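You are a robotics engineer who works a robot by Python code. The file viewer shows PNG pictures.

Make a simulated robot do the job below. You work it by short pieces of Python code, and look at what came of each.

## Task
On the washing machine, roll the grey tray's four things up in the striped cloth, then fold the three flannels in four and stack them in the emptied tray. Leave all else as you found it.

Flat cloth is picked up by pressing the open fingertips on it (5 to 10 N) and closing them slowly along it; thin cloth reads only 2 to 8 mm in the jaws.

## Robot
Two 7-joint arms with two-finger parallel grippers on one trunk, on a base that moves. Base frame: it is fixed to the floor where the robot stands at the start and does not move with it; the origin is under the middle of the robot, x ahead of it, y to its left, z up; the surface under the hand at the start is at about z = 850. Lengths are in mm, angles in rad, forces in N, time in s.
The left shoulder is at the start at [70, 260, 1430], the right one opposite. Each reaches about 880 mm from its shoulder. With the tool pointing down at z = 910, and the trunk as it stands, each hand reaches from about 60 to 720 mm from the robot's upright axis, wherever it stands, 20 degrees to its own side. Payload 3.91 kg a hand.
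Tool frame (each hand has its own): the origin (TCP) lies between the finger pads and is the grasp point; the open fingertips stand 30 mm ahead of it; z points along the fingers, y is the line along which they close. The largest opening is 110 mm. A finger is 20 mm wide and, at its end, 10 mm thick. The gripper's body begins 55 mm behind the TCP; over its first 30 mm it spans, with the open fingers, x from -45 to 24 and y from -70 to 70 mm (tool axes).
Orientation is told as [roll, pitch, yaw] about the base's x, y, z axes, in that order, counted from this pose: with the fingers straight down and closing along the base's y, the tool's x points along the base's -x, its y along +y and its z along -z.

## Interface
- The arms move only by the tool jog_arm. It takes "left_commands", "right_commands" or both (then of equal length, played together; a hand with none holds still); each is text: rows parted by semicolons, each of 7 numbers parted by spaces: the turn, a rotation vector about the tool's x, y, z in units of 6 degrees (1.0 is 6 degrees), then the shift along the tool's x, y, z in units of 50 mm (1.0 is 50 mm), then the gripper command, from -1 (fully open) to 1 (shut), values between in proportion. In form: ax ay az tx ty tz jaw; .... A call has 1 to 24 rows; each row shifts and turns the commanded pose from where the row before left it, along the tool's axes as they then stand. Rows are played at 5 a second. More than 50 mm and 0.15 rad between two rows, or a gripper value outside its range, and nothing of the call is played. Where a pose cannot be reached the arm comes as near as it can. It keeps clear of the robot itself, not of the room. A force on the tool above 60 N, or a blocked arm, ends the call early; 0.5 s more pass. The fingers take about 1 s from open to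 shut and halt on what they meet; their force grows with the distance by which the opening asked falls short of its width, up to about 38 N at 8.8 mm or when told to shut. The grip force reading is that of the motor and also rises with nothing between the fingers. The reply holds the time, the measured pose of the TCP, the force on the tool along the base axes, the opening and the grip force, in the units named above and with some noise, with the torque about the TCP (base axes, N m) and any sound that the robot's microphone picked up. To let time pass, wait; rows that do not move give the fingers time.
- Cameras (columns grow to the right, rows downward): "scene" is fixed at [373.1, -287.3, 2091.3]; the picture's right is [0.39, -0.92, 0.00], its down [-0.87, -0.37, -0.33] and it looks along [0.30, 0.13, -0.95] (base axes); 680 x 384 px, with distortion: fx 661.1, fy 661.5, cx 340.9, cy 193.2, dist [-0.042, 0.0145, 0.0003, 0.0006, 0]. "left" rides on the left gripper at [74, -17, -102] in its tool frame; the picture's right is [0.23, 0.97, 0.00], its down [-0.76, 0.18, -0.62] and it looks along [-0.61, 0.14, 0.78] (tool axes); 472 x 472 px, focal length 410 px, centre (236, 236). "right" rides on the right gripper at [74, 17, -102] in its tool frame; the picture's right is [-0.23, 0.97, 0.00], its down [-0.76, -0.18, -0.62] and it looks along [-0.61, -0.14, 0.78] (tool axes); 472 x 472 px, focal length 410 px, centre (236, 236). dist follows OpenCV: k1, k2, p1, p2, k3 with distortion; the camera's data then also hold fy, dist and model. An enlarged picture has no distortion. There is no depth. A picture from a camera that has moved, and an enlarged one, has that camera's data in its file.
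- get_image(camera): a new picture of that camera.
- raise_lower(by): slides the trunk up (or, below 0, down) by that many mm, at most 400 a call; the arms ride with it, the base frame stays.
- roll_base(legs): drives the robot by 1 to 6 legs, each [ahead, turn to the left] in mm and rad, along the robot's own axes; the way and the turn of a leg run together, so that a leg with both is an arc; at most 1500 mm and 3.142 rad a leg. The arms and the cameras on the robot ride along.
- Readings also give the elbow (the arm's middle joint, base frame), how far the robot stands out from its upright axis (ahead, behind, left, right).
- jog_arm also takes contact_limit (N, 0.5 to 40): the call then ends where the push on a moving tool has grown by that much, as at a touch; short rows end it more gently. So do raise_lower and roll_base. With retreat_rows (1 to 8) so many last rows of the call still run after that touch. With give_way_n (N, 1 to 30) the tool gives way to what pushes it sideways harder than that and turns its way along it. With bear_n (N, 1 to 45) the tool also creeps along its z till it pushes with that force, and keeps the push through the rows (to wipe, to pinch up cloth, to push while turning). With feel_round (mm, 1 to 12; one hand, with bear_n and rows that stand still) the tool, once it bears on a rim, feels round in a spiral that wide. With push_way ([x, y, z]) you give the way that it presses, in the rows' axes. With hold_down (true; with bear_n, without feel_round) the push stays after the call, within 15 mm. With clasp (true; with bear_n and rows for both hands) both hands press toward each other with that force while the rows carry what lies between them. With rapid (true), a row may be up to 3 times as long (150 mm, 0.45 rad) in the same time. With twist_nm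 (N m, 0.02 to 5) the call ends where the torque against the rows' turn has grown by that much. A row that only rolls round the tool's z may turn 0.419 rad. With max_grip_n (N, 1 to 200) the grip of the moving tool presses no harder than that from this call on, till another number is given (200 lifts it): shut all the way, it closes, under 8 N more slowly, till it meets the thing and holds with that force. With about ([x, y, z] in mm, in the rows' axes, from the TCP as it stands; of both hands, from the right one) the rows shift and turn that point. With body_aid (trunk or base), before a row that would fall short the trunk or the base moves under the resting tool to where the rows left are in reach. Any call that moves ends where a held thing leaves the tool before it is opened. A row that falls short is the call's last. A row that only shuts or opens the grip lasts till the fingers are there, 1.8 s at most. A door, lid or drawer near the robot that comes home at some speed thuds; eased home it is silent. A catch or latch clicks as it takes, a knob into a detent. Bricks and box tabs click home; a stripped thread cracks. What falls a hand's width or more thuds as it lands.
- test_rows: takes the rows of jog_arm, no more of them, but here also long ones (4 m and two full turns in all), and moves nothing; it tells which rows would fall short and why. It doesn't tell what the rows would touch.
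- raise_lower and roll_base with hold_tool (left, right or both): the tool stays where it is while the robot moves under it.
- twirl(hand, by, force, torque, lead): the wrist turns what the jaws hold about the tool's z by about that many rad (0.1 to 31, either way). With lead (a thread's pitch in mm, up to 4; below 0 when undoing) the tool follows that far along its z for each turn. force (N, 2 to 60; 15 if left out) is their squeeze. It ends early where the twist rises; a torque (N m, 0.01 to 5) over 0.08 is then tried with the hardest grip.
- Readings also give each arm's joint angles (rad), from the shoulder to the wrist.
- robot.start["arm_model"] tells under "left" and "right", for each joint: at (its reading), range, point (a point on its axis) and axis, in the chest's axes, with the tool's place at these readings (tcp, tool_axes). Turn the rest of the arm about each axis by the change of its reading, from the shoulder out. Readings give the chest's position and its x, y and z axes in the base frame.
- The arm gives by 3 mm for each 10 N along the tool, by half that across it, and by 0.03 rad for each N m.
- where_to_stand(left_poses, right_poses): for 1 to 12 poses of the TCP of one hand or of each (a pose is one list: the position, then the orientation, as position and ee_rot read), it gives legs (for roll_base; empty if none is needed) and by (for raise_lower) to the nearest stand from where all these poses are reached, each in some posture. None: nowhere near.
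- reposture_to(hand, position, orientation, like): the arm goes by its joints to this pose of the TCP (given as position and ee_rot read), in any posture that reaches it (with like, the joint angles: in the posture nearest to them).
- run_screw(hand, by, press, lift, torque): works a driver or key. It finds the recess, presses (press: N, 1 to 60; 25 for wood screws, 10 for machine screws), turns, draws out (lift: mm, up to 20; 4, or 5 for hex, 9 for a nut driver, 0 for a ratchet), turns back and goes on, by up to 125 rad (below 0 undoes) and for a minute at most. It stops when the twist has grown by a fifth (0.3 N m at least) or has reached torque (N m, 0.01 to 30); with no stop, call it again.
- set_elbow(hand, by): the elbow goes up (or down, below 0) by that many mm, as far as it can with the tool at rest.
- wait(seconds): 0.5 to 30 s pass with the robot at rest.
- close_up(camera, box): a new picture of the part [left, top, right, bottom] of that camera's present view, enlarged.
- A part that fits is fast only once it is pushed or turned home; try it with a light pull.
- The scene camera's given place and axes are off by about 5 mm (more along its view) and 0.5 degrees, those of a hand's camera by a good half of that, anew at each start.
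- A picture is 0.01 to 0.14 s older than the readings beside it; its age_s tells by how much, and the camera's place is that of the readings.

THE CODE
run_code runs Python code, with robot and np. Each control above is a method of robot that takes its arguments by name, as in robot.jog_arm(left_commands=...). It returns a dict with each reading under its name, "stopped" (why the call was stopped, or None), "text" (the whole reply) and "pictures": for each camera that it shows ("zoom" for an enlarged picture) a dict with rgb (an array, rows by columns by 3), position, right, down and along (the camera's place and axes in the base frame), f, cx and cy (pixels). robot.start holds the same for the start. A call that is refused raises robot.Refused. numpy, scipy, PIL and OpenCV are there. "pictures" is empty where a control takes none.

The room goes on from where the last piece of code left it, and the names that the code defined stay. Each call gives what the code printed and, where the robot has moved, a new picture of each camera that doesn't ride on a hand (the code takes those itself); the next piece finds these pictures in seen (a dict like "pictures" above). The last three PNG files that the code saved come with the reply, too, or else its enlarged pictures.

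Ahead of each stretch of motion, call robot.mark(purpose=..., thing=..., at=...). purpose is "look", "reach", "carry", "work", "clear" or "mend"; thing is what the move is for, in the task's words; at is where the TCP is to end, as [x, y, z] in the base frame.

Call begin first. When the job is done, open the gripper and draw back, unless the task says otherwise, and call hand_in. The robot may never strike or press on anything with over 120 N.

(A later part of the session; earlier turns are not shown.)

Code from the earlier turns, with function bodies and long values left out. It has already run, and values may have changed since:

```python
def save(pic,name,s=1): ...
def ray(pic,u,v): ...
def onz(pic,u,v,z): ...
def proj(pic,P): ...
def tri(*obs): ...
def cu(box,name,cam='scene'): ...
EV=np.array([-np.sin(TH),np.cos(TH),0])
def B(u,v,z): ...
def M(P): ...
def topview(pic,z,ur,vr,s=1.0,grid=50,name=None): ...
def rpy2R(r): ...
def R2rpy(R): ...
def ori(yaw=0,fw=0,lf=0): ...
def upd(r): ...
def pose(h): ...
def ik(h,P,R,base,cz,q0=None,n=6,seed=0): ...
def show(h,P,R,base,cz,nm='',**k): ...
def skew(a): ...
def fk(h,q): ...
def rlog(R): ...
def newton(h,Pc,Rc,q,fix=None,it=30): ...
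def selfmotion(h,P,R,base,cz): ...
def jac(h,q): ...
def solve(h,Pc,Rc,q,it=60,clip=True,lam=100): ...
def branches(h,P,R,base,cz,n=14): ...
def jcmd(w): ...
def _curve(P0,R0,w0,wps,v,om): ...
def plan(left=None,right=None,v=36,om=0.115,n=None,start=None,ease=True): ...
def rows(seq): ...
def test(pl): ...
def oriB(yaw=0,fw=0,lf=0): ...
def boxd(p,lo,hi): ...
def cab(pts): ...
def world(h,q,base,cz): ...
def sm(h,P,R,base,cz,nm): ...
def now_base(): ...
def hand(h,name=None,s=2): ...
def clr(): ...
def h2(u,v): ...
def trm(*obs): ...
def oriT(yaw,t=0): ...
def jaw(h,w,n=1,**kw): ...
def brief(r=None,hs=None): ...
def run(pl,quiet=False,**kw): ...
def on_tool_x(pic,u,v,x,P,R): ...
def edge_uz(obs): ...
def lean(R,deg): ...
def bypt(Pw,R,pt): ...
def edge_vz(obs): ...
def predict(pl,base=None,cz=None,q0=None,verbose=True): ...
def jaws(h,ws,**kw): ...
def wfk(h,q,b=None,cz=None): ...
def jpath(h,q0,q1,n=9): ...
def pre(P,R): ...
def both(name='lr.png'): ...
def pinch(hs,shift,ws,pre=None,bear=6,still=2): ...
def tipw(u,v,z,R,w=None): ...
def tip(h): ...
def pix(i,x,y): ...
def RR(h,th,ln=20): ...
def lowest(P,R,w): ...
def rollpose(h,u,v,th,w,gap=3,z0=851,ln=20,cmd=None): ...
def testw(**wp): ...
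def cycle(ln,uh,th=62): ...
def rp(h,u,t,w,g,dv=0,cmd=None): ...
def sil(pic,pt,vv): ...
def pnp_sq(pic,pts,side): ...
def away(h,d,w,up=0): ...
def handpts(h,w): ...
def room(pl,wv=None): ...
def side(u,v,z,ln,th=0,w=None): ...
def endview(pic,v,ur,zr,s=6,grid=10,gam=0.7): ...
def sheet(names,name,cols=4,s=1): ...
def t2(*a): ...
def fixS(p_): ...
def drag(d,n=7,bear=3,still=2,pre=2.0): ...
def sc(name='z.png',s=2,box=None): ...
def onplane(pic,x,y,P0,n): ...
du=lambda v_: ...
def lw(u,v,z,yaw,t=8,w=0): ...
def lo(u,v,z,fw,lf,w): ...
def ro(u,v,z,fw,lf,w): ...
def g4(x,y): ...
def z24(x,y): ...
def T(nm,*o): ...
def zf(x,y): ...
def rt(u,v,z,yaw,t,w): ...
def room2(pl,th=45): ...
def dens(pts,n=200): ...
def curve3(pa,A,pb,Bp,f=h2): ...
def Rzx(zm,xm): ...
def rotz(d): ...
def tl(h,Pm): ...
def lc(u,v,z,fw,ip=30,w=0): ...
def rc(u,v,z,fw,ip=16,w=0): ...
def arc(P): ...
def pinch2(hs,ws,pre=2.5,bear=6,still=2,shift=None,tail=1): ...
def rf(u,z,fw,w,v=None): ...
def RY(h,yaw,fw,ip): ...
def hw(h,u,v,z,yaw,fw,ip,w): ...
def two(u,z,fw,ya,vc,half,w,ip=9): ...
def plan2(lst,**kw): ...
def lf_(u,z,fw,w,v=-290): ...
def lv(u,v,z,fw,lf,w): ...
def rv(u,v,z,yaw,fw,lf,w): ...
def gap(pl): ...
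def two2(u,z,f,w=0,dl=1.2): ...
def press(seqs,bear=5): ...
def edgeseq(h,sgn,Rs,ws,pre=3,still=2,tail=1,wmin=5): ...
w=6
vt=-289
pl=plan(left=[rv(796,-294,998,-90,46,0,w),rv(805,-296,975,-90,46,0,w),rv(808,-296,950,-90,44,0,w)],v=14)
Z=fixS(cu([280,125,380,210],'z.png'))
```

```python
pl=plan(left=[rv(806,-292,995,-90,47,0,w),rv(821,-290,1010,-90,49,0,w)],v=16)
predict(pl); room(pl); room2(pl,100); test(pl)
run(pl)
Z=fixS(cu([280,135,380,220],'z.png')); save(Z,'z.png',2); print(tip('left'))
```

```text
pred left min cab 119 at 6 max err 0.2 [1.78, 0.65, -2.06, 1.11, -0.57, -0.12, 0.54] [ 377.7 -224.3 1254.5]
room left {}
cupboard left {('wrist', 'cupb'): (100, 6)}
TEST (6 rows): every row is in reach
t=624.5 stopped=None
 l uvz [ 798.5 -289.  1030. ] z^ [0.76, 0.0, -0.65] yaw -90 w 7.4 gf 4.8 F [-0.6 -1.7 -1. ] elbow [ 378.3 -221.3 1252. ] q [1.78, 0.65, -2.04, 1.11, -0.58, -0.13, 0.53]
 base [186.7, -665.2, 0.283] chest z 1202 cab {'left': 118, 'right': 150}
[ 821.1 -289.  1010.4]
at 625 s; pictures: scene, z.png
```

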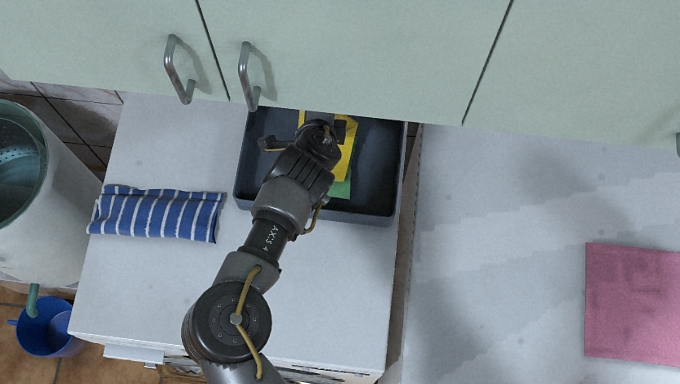

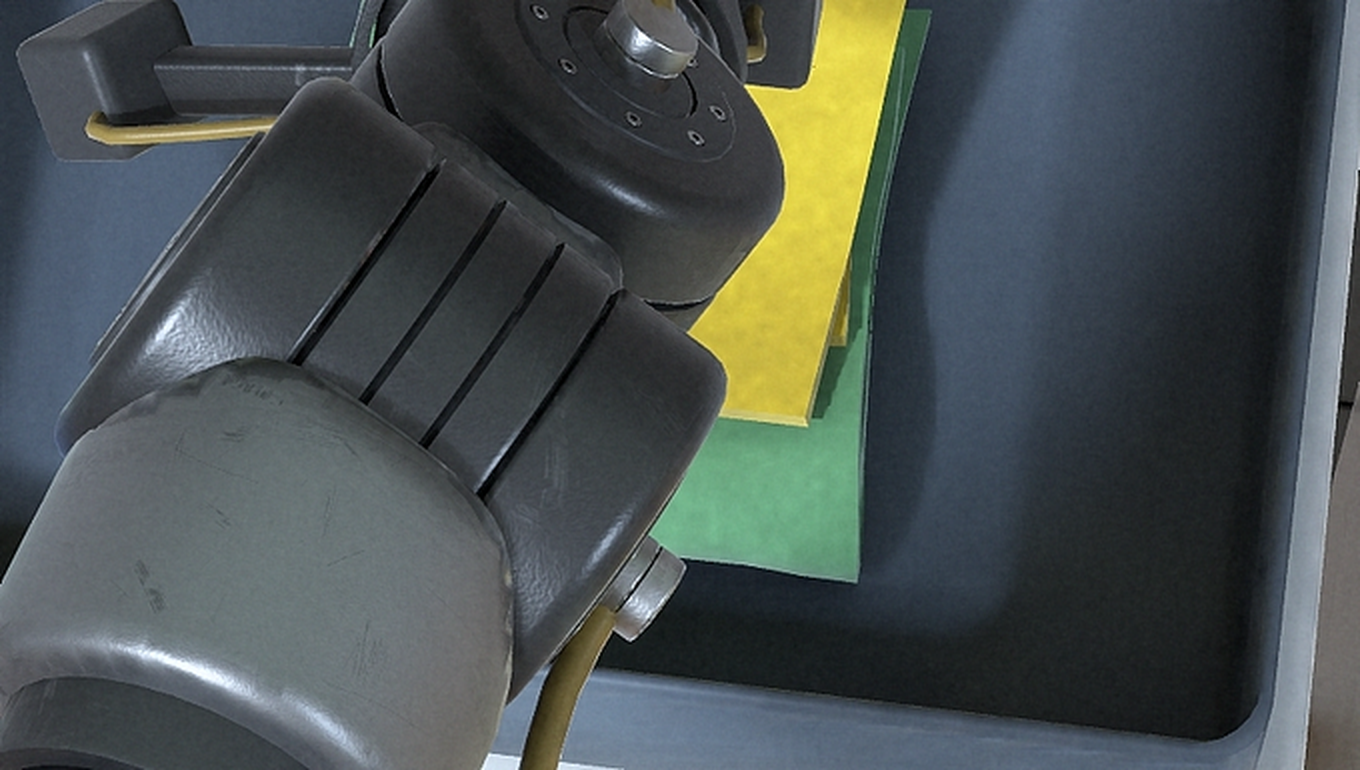

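```python
vt=-291
pl=plan(left=[rv(770,vt,1050,-90,48,0,w),rv(715,vt,1068,-90,41,0,w),rv(670,vt,1058,-90,34,0,w),rv(682,vt,1039,-90,35,0,w),rv(738,vt,1034,-90,41,0,w)],v=18)
predict(pl); room(pl); room2(pl,100); test(pl)
robot.mark(purpose='mend',thing='yellow flannel',at=pl['left'][-1][0].tolist())
run(pl)
L=hand('left','l.png',2); Z=fixS(cu([280,135,380,220],'z.png')); save(Z,'z.png',2); print(tip('left'))
```

```text
pred left min cab 108 at 3 max err 0.2 [1.93, 0.78, -2.03, 1.43, -0.83, -0.15, 0.65] [ 337.8 -183.7 1290.4]
room left {}
cupboard left {('wrist', 'cupb'): (65, 7), ('wrist', 'handle'): (68, 7)}
TEST (15 rows): every row is in reach
t=628.7 stopped=None
 l uvz [ 718.3 -291.  1056.3] z^ [0.65, -0.0, -0.76] yaw -90 w 7.4 gf 4.8 F [-0.4 -1.5 -0.9] elbow [ 339.2 -183.9 1294. ] q [1.94, 0.77, -2.06, 1.43, -0.82, -0.14, 0.66]
 base [186.7, -665.2, 0.283] chest z 1202 cab {'left': 113, 'right': 150}
[ 737.9 -291.  1033.6]
at 629 s; pictures: scene, l.png, z.png
```

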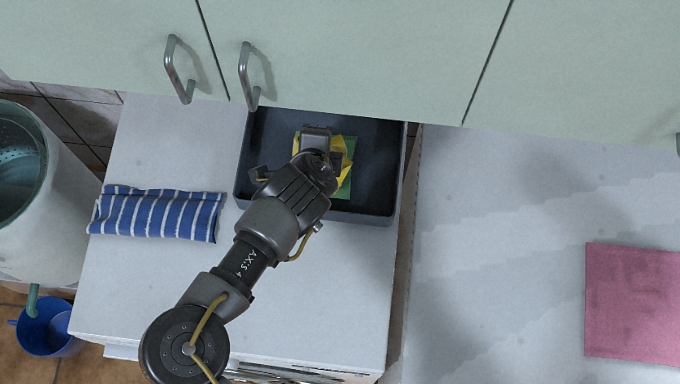

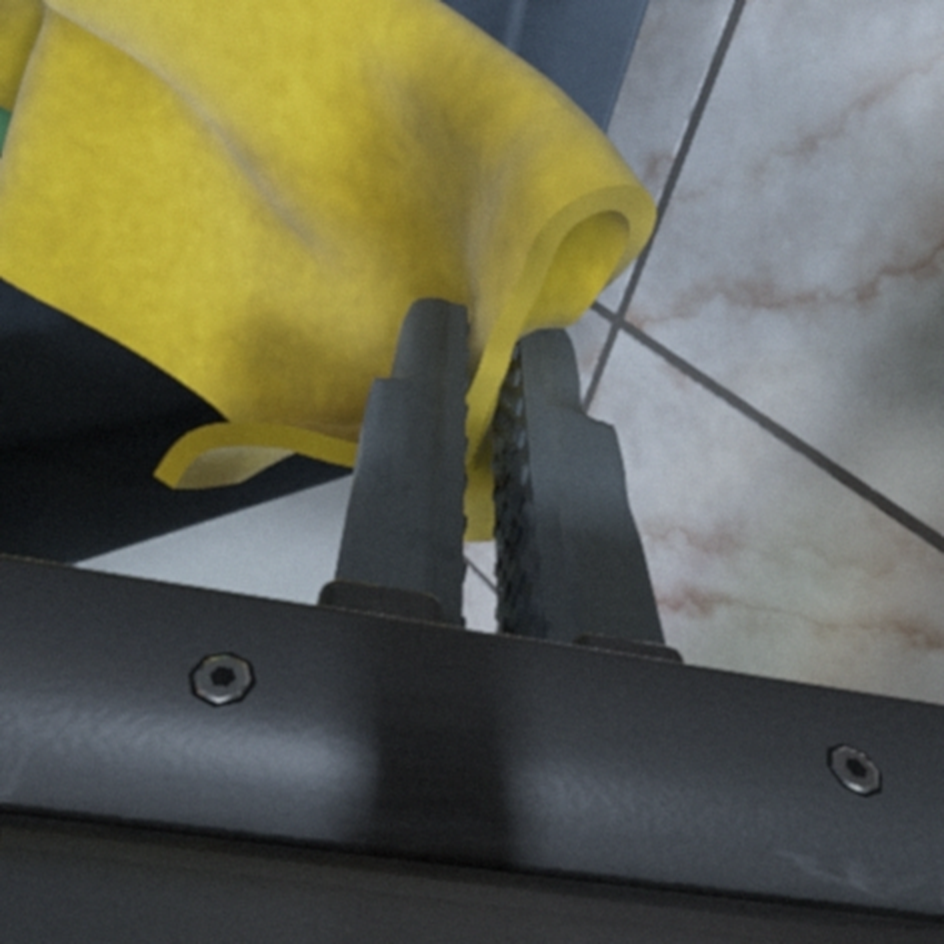

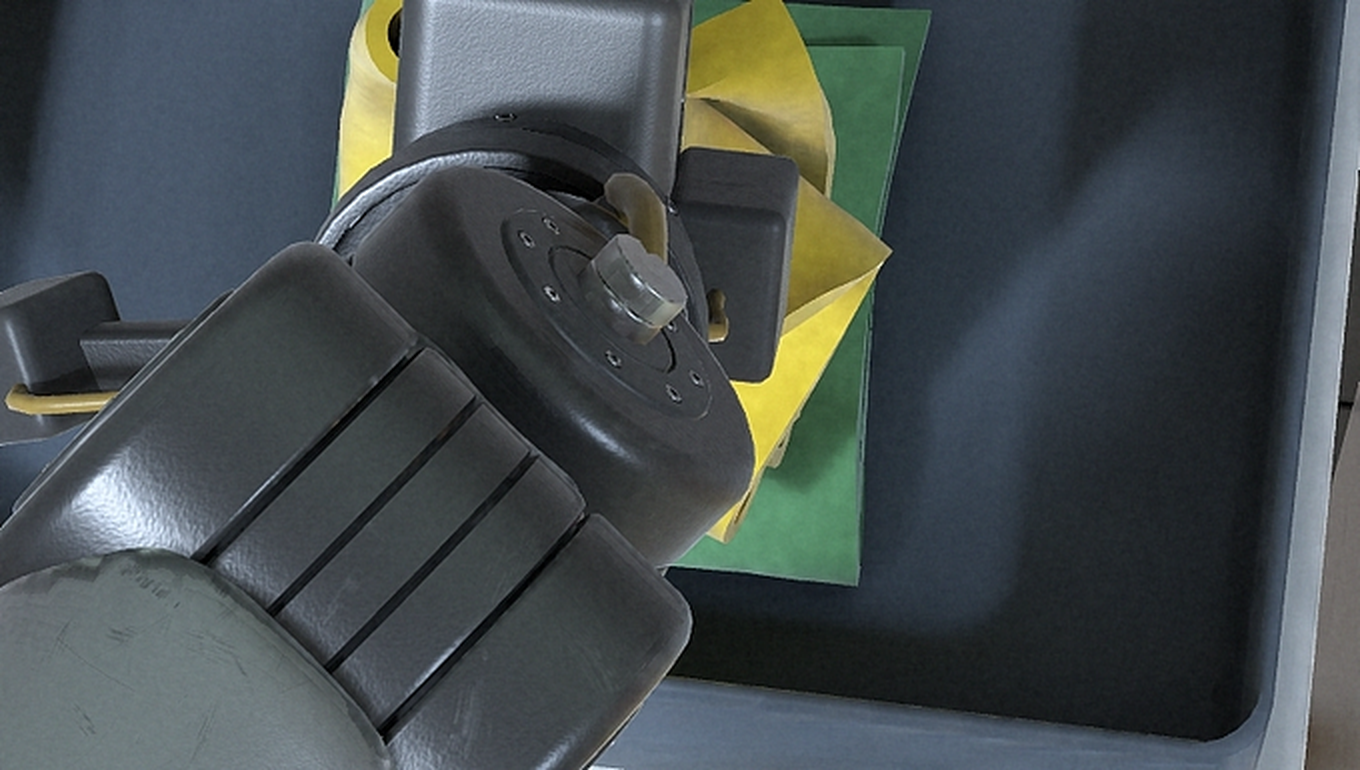

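```python
b=fixS(cu([325,170,355,203],'b.png')); save(b,'b.png',2)
for nm,x,y,z in[('A',725,540,876),('B',778,465,874)]: print(nm,np.round(M(onz(Z,*h2(x,y),z)),1))
a=cu([0,0,140,140],'a.png','left'); save(a,'a.png',2)
```

```text
A [ 698.3 -322.   876. ]
B [ 717.3 -331.2  874. ]
at 629 s; pictures: b.png, a.png
```

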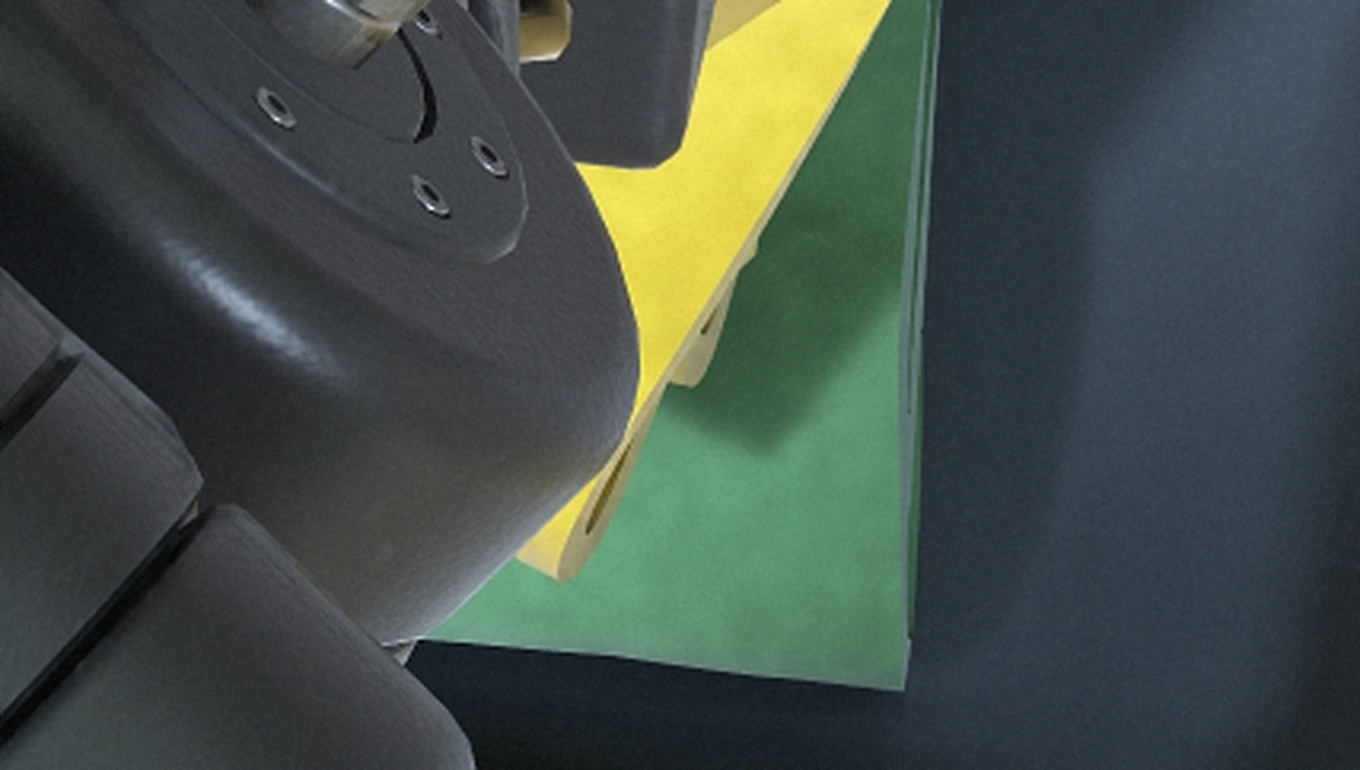

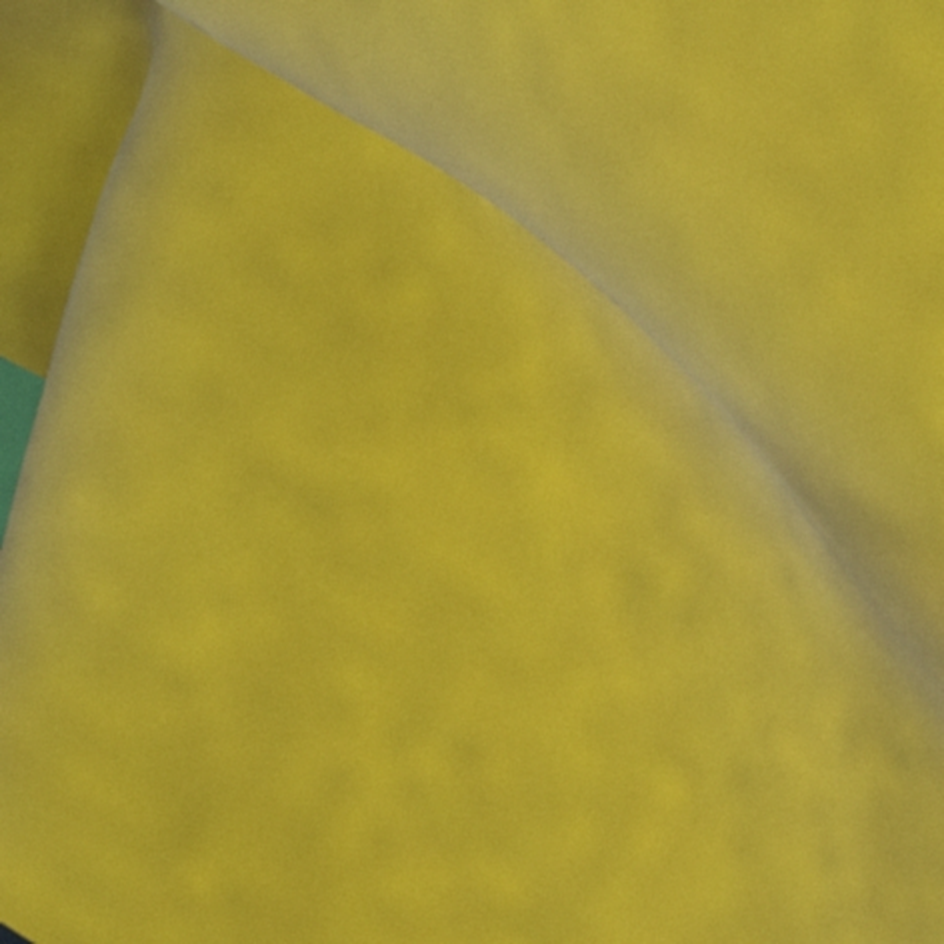

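```python
pl=plan(left=[rv(712,vt,1066,-90,38,0,w),rv(657,vt,1068,-90,30,0,w)],v=17)
predict(pl); room2(pl,70)
run(pl,quiet=True)
L0=hand('left'); Z0=fixS(cu([280,140,380,225],'z0.png')); save(Z0,'z0.png',2)
pl=plan(left=[rv(660,vt,1041,-90,30,0,w),rv(695,vt,1033,-90,34,0,w),rv(728,vt,1027,-90,39,0,w),rv(748,vt,1029,-90,42,0,w)],v=14)
robot.mark(purpose='work',thing='yellow flannel',at=lf_(741,900,26,w)[0].tolist())
run(pl)
L=hand('left','l.png',2); Z=fixS(cu([280,135,380,220],'z.png')); save(Z,'z.png',2); print(tip('left'))
```

```text
pred left min cab 104 at 3 max err 0.1 [2.11, 0.83, -2.05, 1.59, -1.1, -0.0, 0.76] [ 307.7 -170.3 1331.2]
cupboard left {('wrist', 'cupb'): (58, 3), ('wrist', 'handle'): (57, 5)}
t=633.4 stopped=None
 l uvz [ 727.9 -290.9 1050.7] z^ [0.67, -0.0, -0.74] yaw -90 w 7.4 gf 4.8 F [-0.7 -1.6 -1. ] elbow [ 342.7 -186.  1288. ] q [1.92, 0.76, -2.05, 1.4, -0.78, -0.15, 0.64]
 base [186.7, -665.2, 0.283] chest z 1202 cab {'left': 113, 'right': 150}
[ 748.  -291.  1028.4]
at 634 s; pictures: scene, z0.png, l.png, z.png
```

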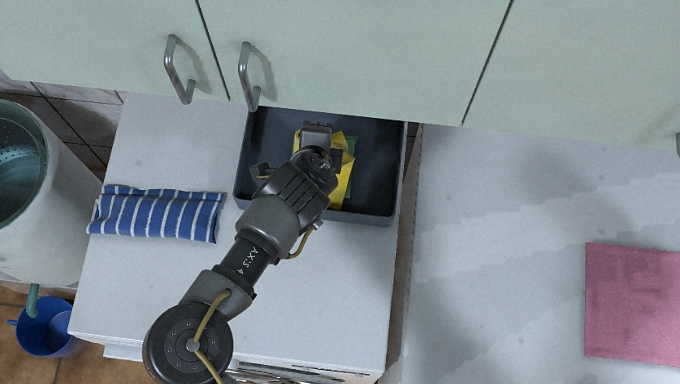

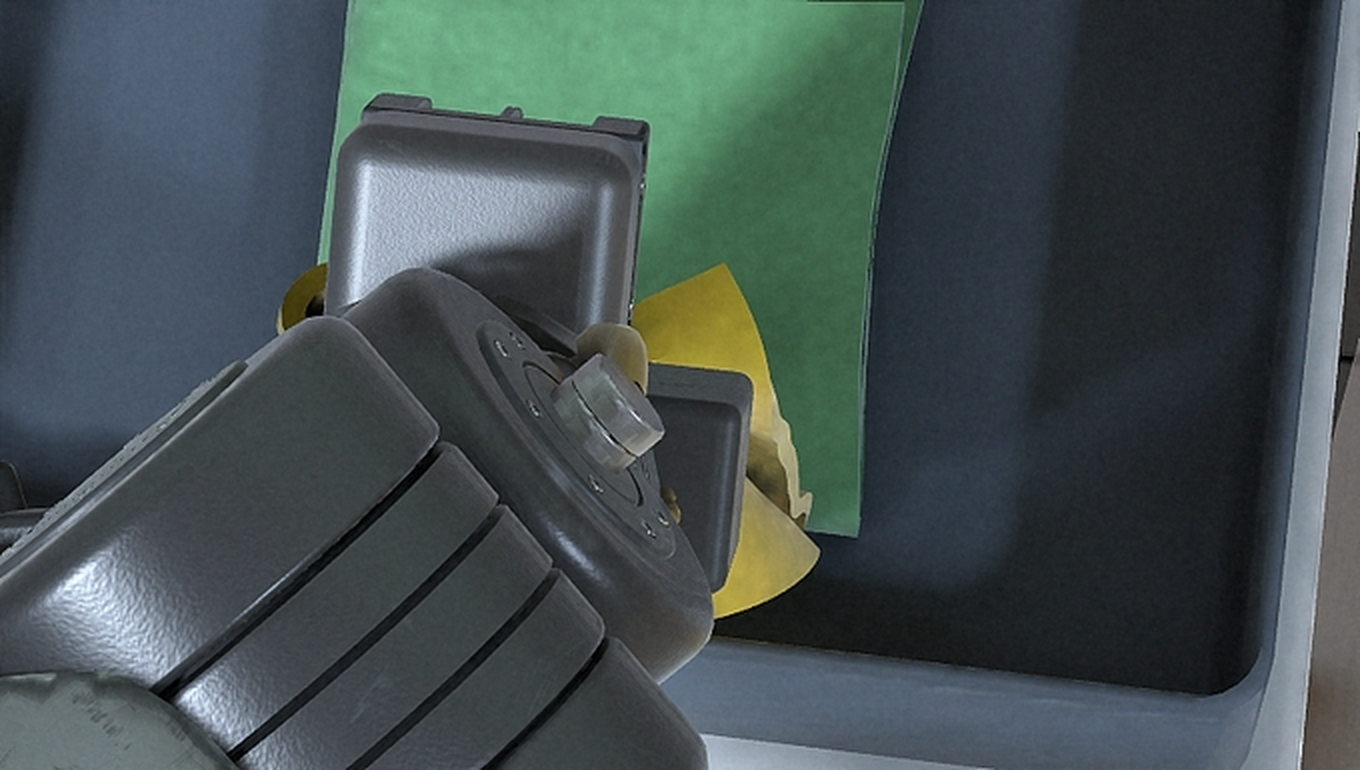

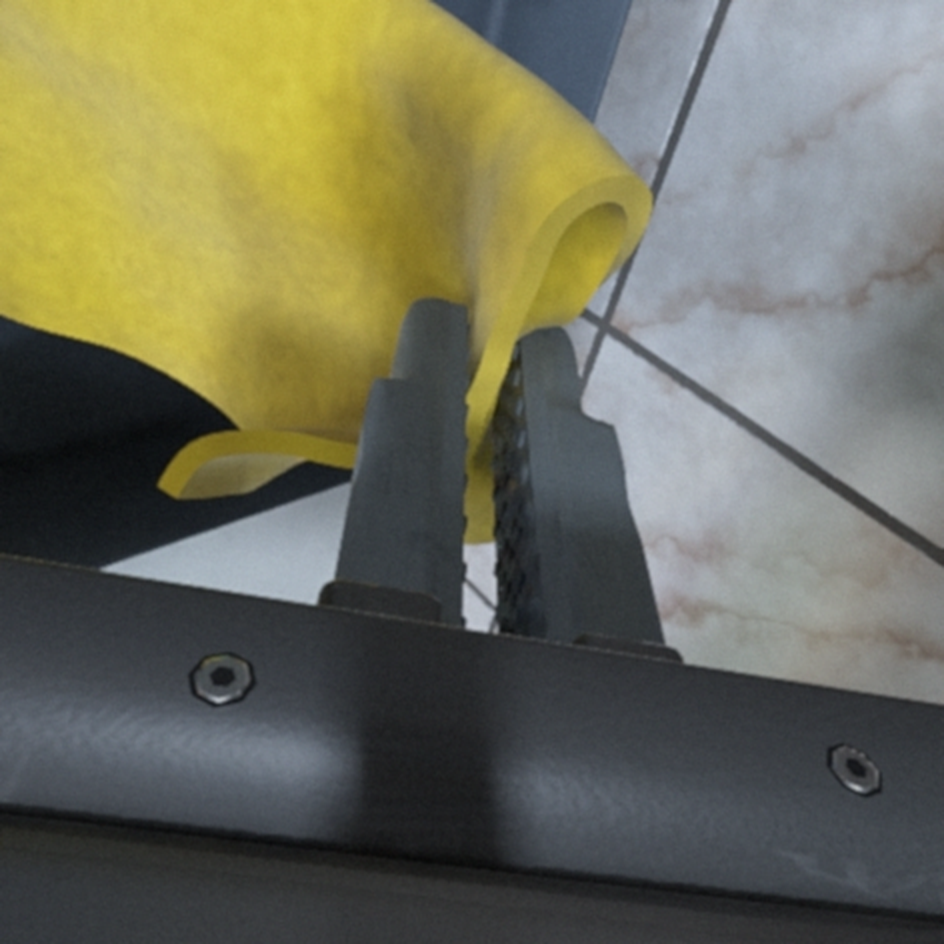

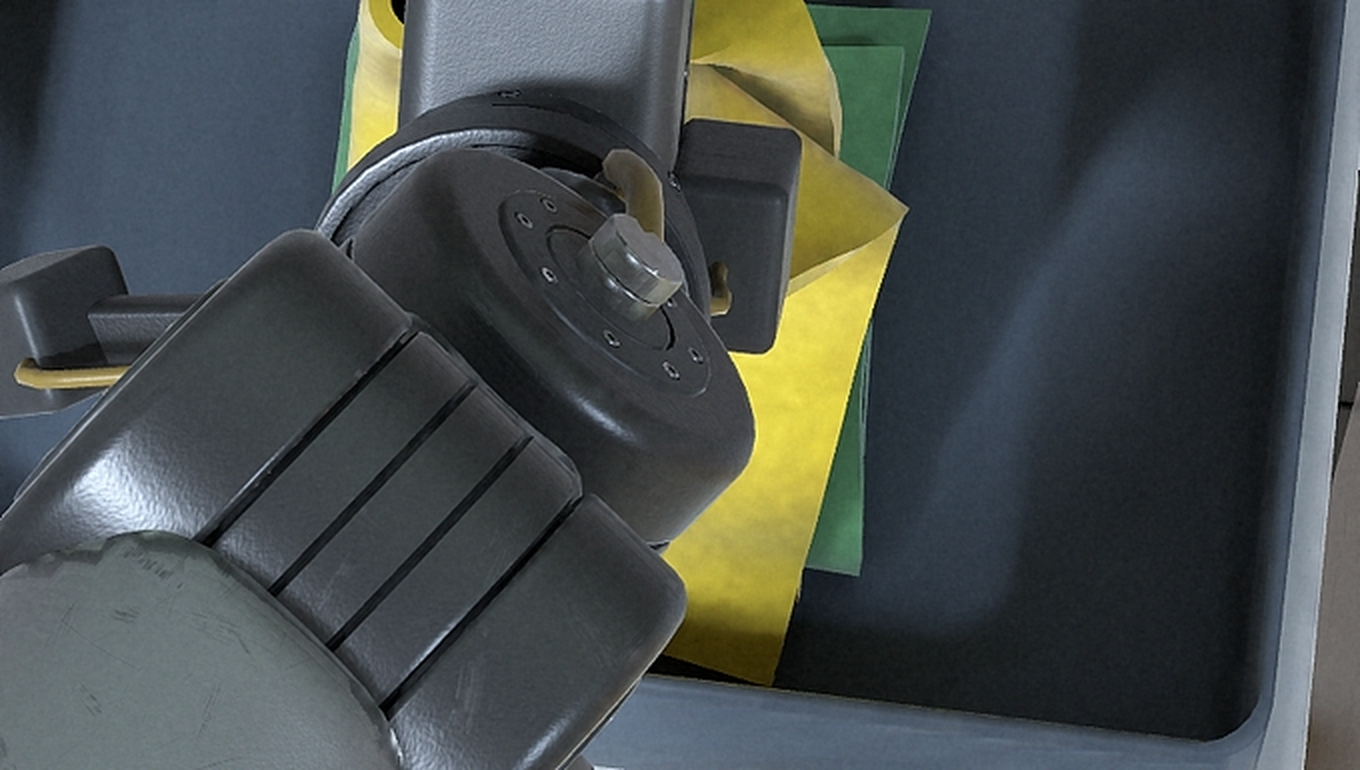

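```python
pl=plan(left=[rv(742,vt,1040,-90,42,0,w)],n=3)
run(pl,quiet=True)
Z=fixS(cu([280,135,380,220],'z.png')); save(Z,'z.png',2); print(tip('left'))
```

```text
[ 742.1 -291.4 1040. ]
at 635 s; pictures: scene, z.png
```

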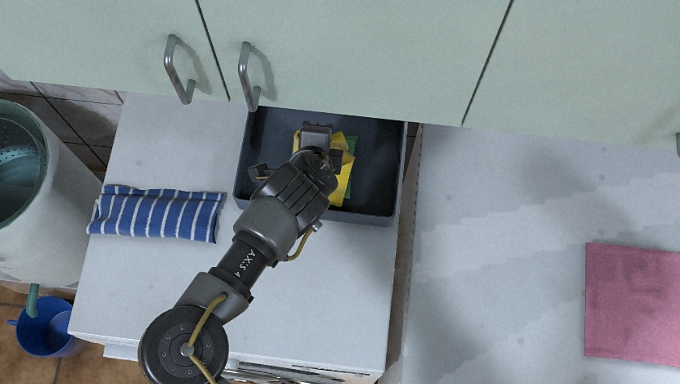

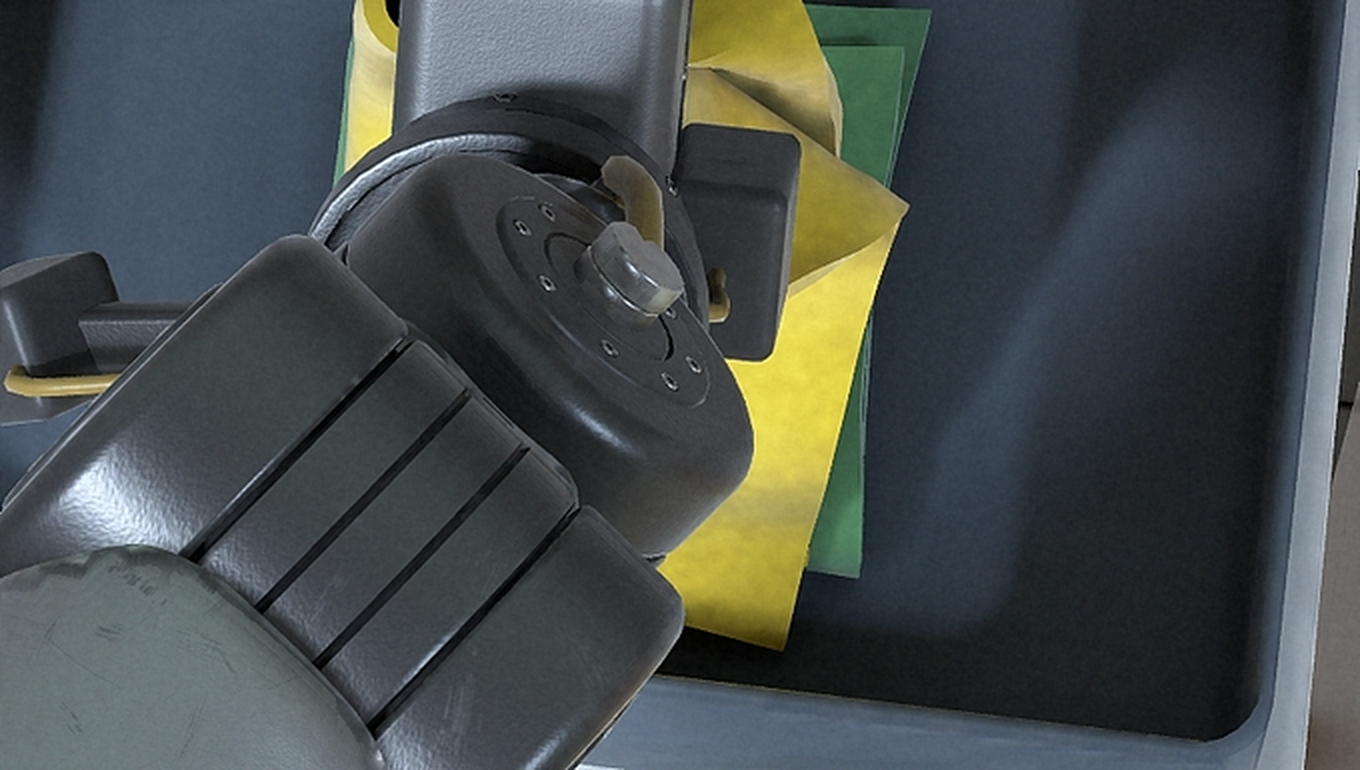

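```python
pl=plan(left=[rv(738,vt,1049,-90,42,0,w)],n=2,ease=False)
run(pl,quiet=True)
Z=fixS(cu([280,135,380,220],'z.png')); save(Z,'z.png',2); print(tip('left'))
```

```text
[ 737.8 -291.4 1049.7]
at 636 s; pictures: scene, z.png
```

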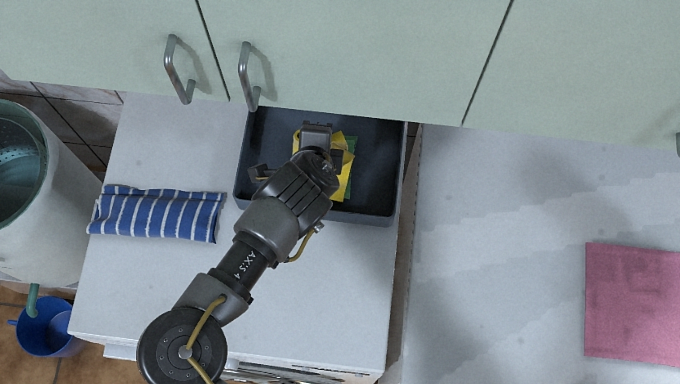

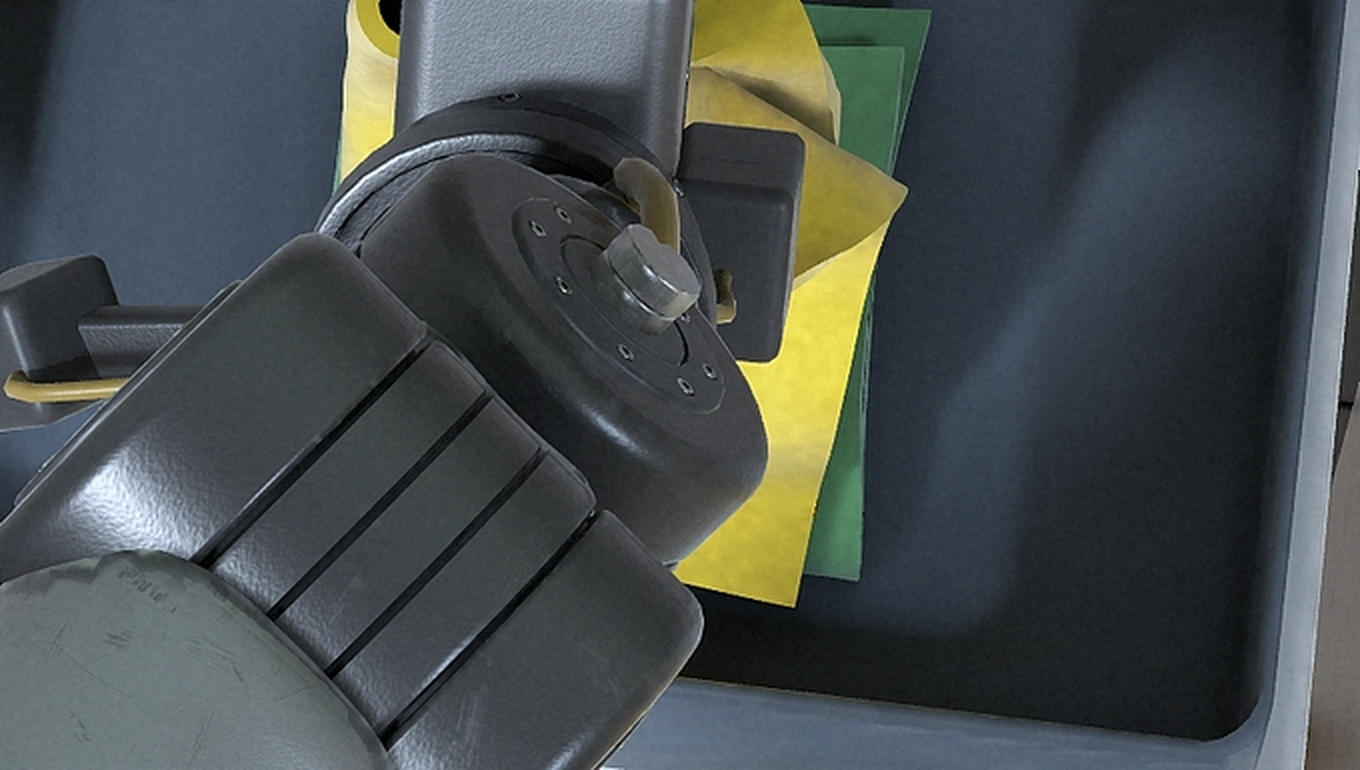

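```python
pl=plan(left=[rv(764,vt,1014,-90,44,0,w),rv(788,vt,981,-90,44,0,w),rv(803,vt,957,-90,42,0,w),rv(785,vt,949,-90,37,0,w),rv(760,vt,940,-90,30,0,w)],v=15)
predict(pl); room(pl); room2(pl,70)
run(pl)
L=hand('left','l.png',2); Z=fixS(cu([280,120,380,205],'z.png')); save(Z,'z.png',2); print(tip('left'))
```

```text
pred left min cab 108 at 0 max err 0.3 [1.76, 0.6, -2.09, 1.07, -0.82, 0.07, 0.57] [ 387.8 -239.  1249.1]
room left {}
cupboard left {('wrist', 'cupb'): (65, 0)}
t=638.8 stopped=None
 l uvz [ 745.7 -291.1  965.3] z^ [0.5, -0.0, -0.86] yaw -90 w 7.4 gf 4.8 F [-0.5 -1.3 -0.8] elbow [ 388.1 -237.7 1249. ] q [1.76, 0.6, -2.09, 1.07, -0.81, 0.06, 0.58]
 base [186.7, -665.2, 0.283] chest z 1201 cab {'left': 128, 'right': 150}
[ 760.8 -291.1  939.4]
at 639 s; pictures: scene, l.png, z.png
```

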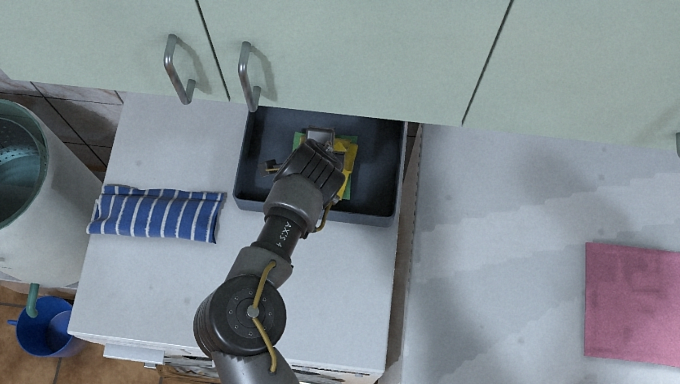

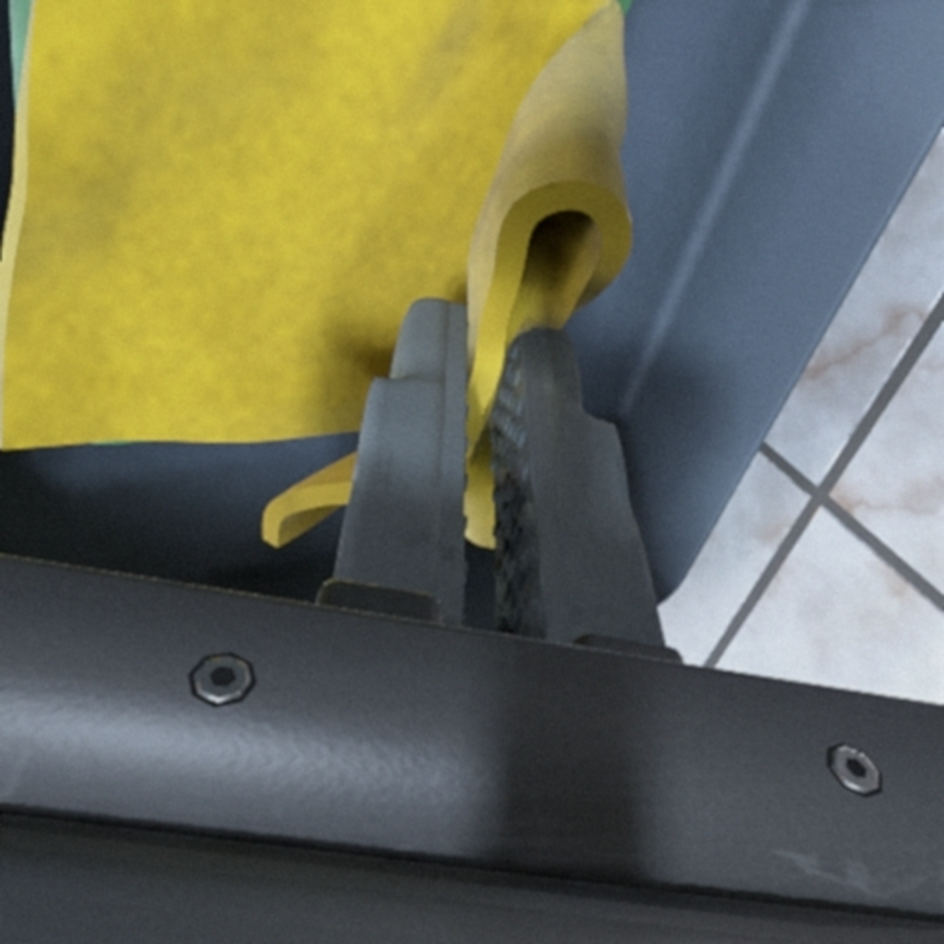

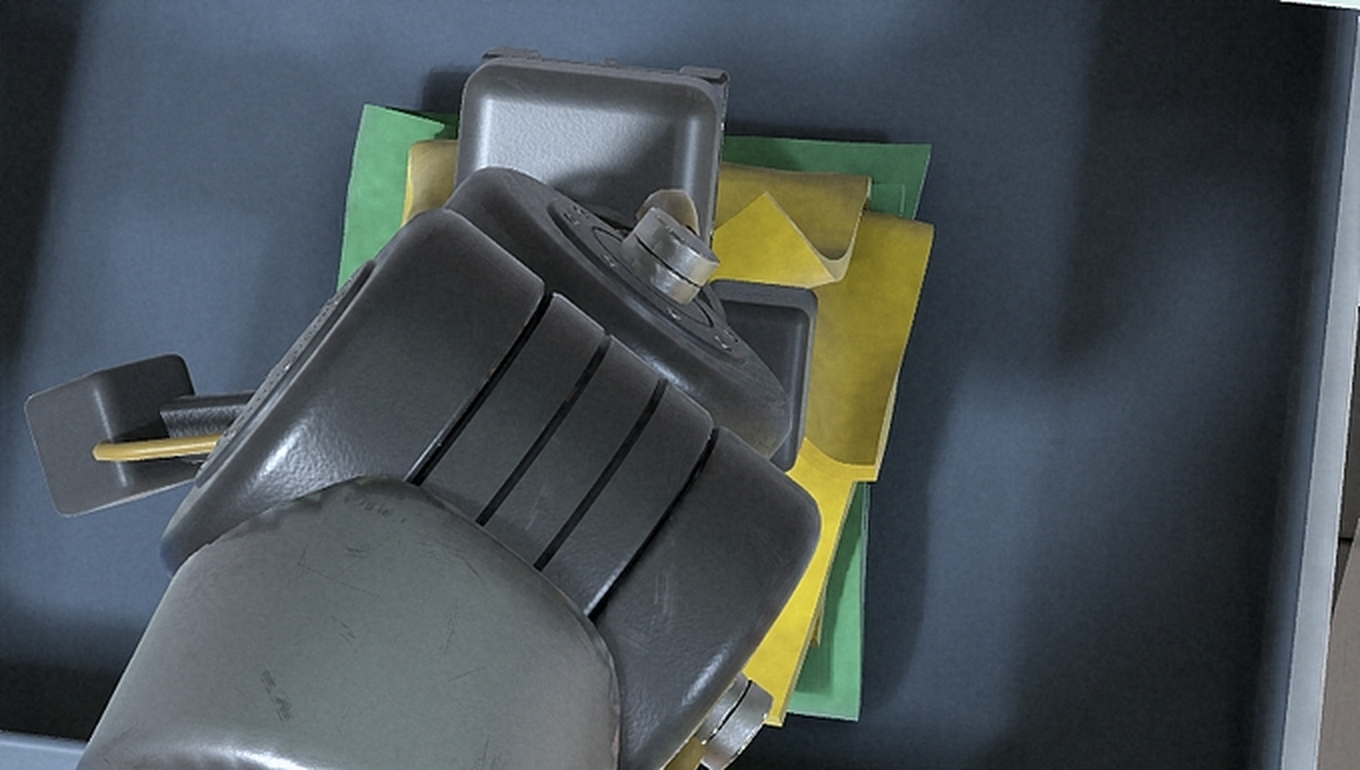

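```python
T('A top corner',(L,*h2(272,545)),(Z,*h2(877,478)))
T('A low corner',(L,*h2(3,447)),(Z,*h2(781,724)))
print('A low edge',[np.round(M(onz(L,*h2(x,y),z)),1).tolist() for x,y,z in[(12,270,882),(26,180,885),(31,10,890)]])
print('B low corner',np.round(M(onz(Z,*h2(818,645),875)),1))
print('fold',[np.round(M(onz(Z,*h2(x,y),895)),1).tolist() for x,y in[(412,145),(868,177),(932,226)]])
print('B top corner',[np.round(M(onz(Z,*h2(767,192),z)),1).tolist() for z in(940,955)])
print([np.round(M(onplane(L,*h2(x,y),B(0,v,0),EV))).tolist() for x,y,v in[(570,200,-250),(470,420,-285)]])
```

```text
A top corner [ 731.  -350.5  923.2] [1.6 1.6]
A low corner [ 684.1 -336.3  894.1] [1.3 1.3]
A low edge [[691.8, -304.1, 882.0], [695.5, -285.1, 885.0], [698.1, -256.0, 890.0]]
B low corner [ 707.9 -341.   875. ]
fold [[805.1, -240.4, 895.0], [809.3, -339.9, 895.0], [799.5, -355.0, 895.0]]
B top corner [[783.8, -320.9, 940.0], [777.3, -321.7, 955.0]]
[[744.0, -250.0, 971.0], [741.0, -285.0, 967.0]]
at 639 s; pictures: none, as the robot has not moved
```

```python
pl=plan(left=[rv(744,-285,927,-94,28,0,w),rv(728,-280,908,-98,26,0,w)],v=12)
predict(pl); room(pl); room({'left':[pl['left'][-1]]*2},34); room2(pl,70)
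run(pl)
L=hand('left','l.png',2); Z=fixS(cu([280,120,380,205],'z.png')); save(Z,'z.png',2); print(tip('left'))
```

```text
pred left min cab 128 at 0 max err 0.1 [1.76, 0.64, -2.15, 1.15, -0.81, 0.07, 0.46] [ 379.5 -224.6 1243.8]
room left {}
room left {}
cupboard left {}
t=640.4 stopped=None
 l uvz [ 714.6 -279.6  935.4] z^ [0.44, -0.0, -0.9] yaw -99 w 7.4 gf 4.8 F [-0.2 -0.9 -0.4] elbow [ 379.9 -222.8 1243. ] q [1.75, 0.64, -2.13, 1.15, -0.82, 0.07, 0.46]
 base [186.7, -665.2, 0.283] chest z 1201 cab {'left': 152, 'right': 150}
[ 727.6 -279.6  908.4]
at 640 s; pictures: scene, l.png, z.png
```

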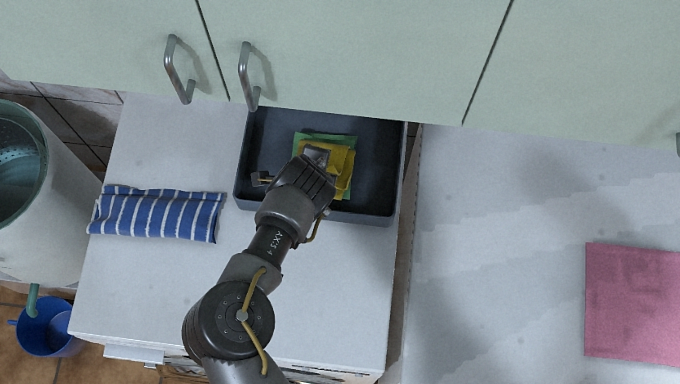

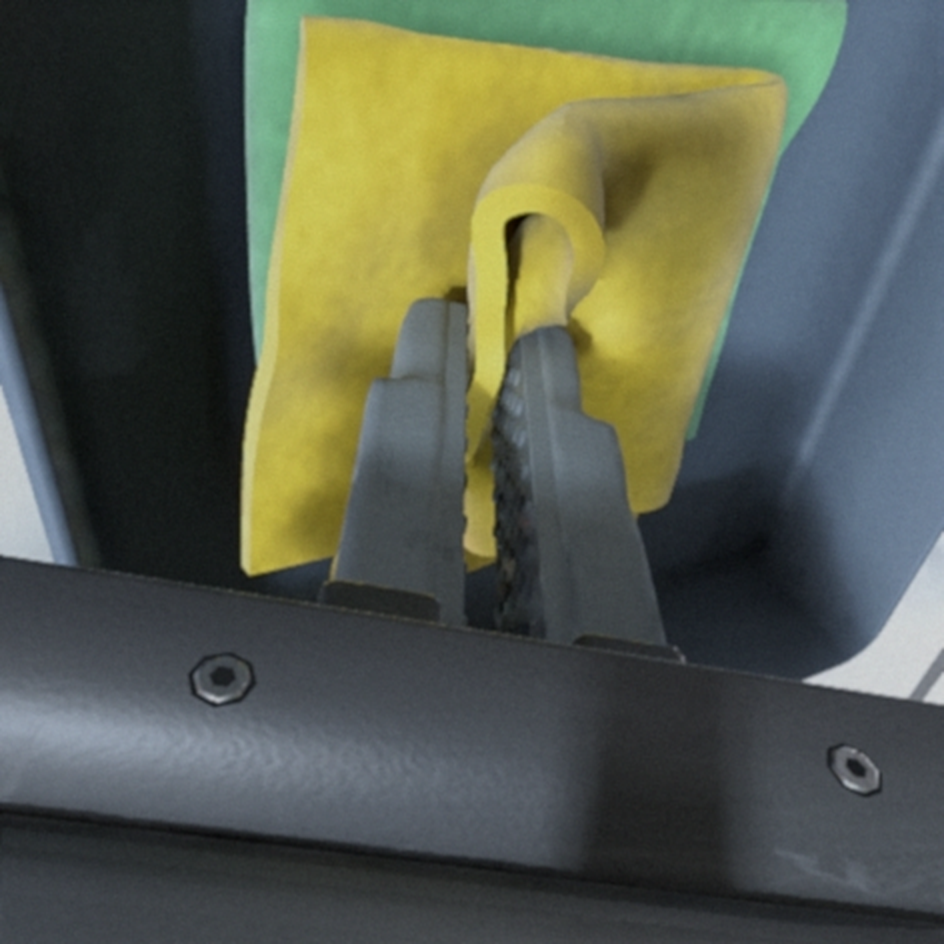

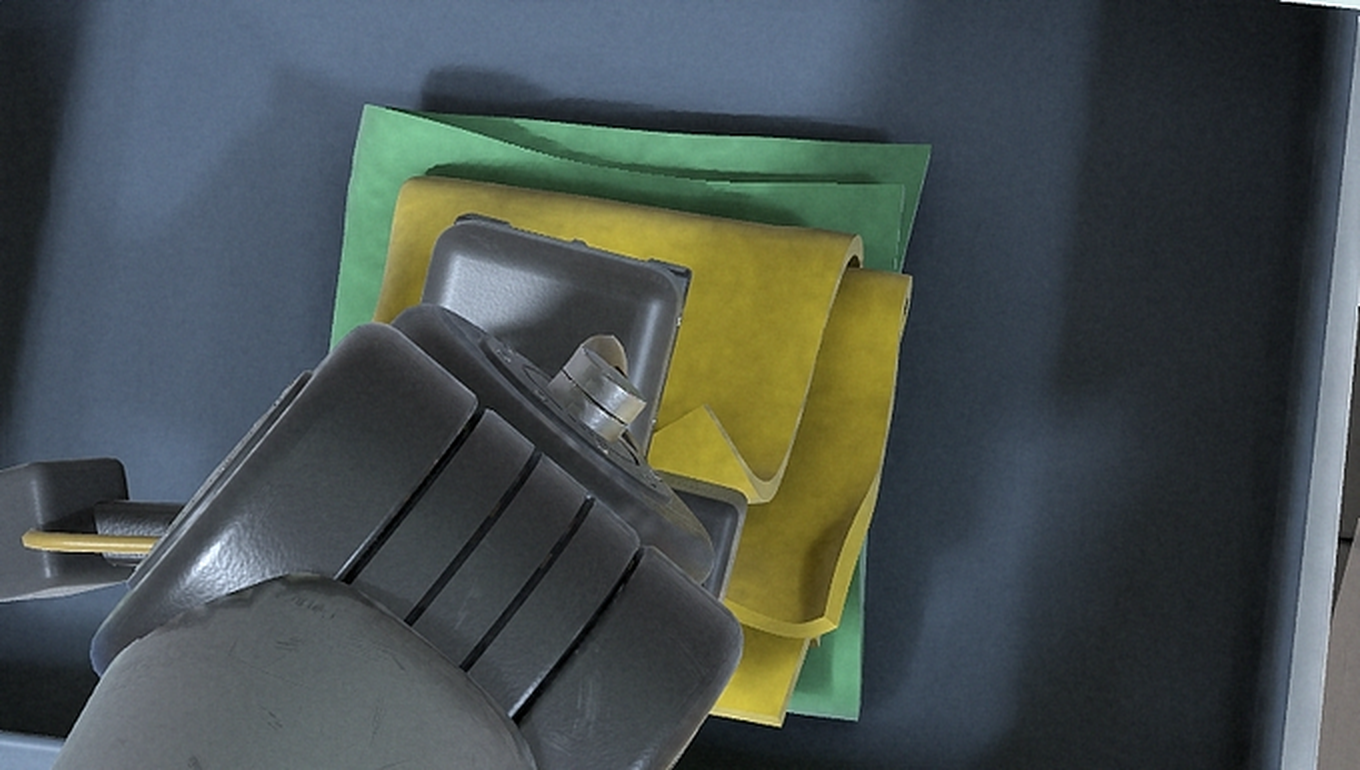

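```python
pl=plan(left=[rv(712,-278,913,-98,23,0,30),rv(698,-276,926,-98,20,0,30),rv(680,-280,968,-98,22,0,34)],v=14,start={'left':(*pose('left'),28)})
predict(pl); room(pl); room2(pl,70)
robot.mark(purpose='clear',thing='yellow flannel',at=pl['left'][-1][0].tolist())
jaw('left',28)
run(pl)
L=hand('left','l.png',2); Z=fixS(cu([280,120,380,205],'z.png')); save(Z,'z.png',2); print(tip('left'))
```

```text
pred left min cab 113 at 8 max err 0.3 [1.92, 0.72, -2.12, 1.35, -1.0, 0.09, 0.52] [ 351.9 -199.4 1288.1]
room left {('finger', 'tn'): (np.float64(13.9), 4.75)}
cupboard left {}
t=643.2 stopped=None
 l uvz [ 668.7 -280.4  996.4] z^ [0.37, 0.0, -0.93] yaw -99 w 34.3 gf 0.1 F [-0.1 -0.9 -0.5] elbow [ 352.4 -199.2 1292. ] q [1.92, 0.71, -2.14, 1.36, -0.99, 0.1, 0.53]
 base [186.7, -665.2, 0.283] chest z 1202 cab {'left': 113, 'right': 150}
[ 679.9 -280.4  968.6]
at 643 s; pictures: scene, l.png, z.png
```

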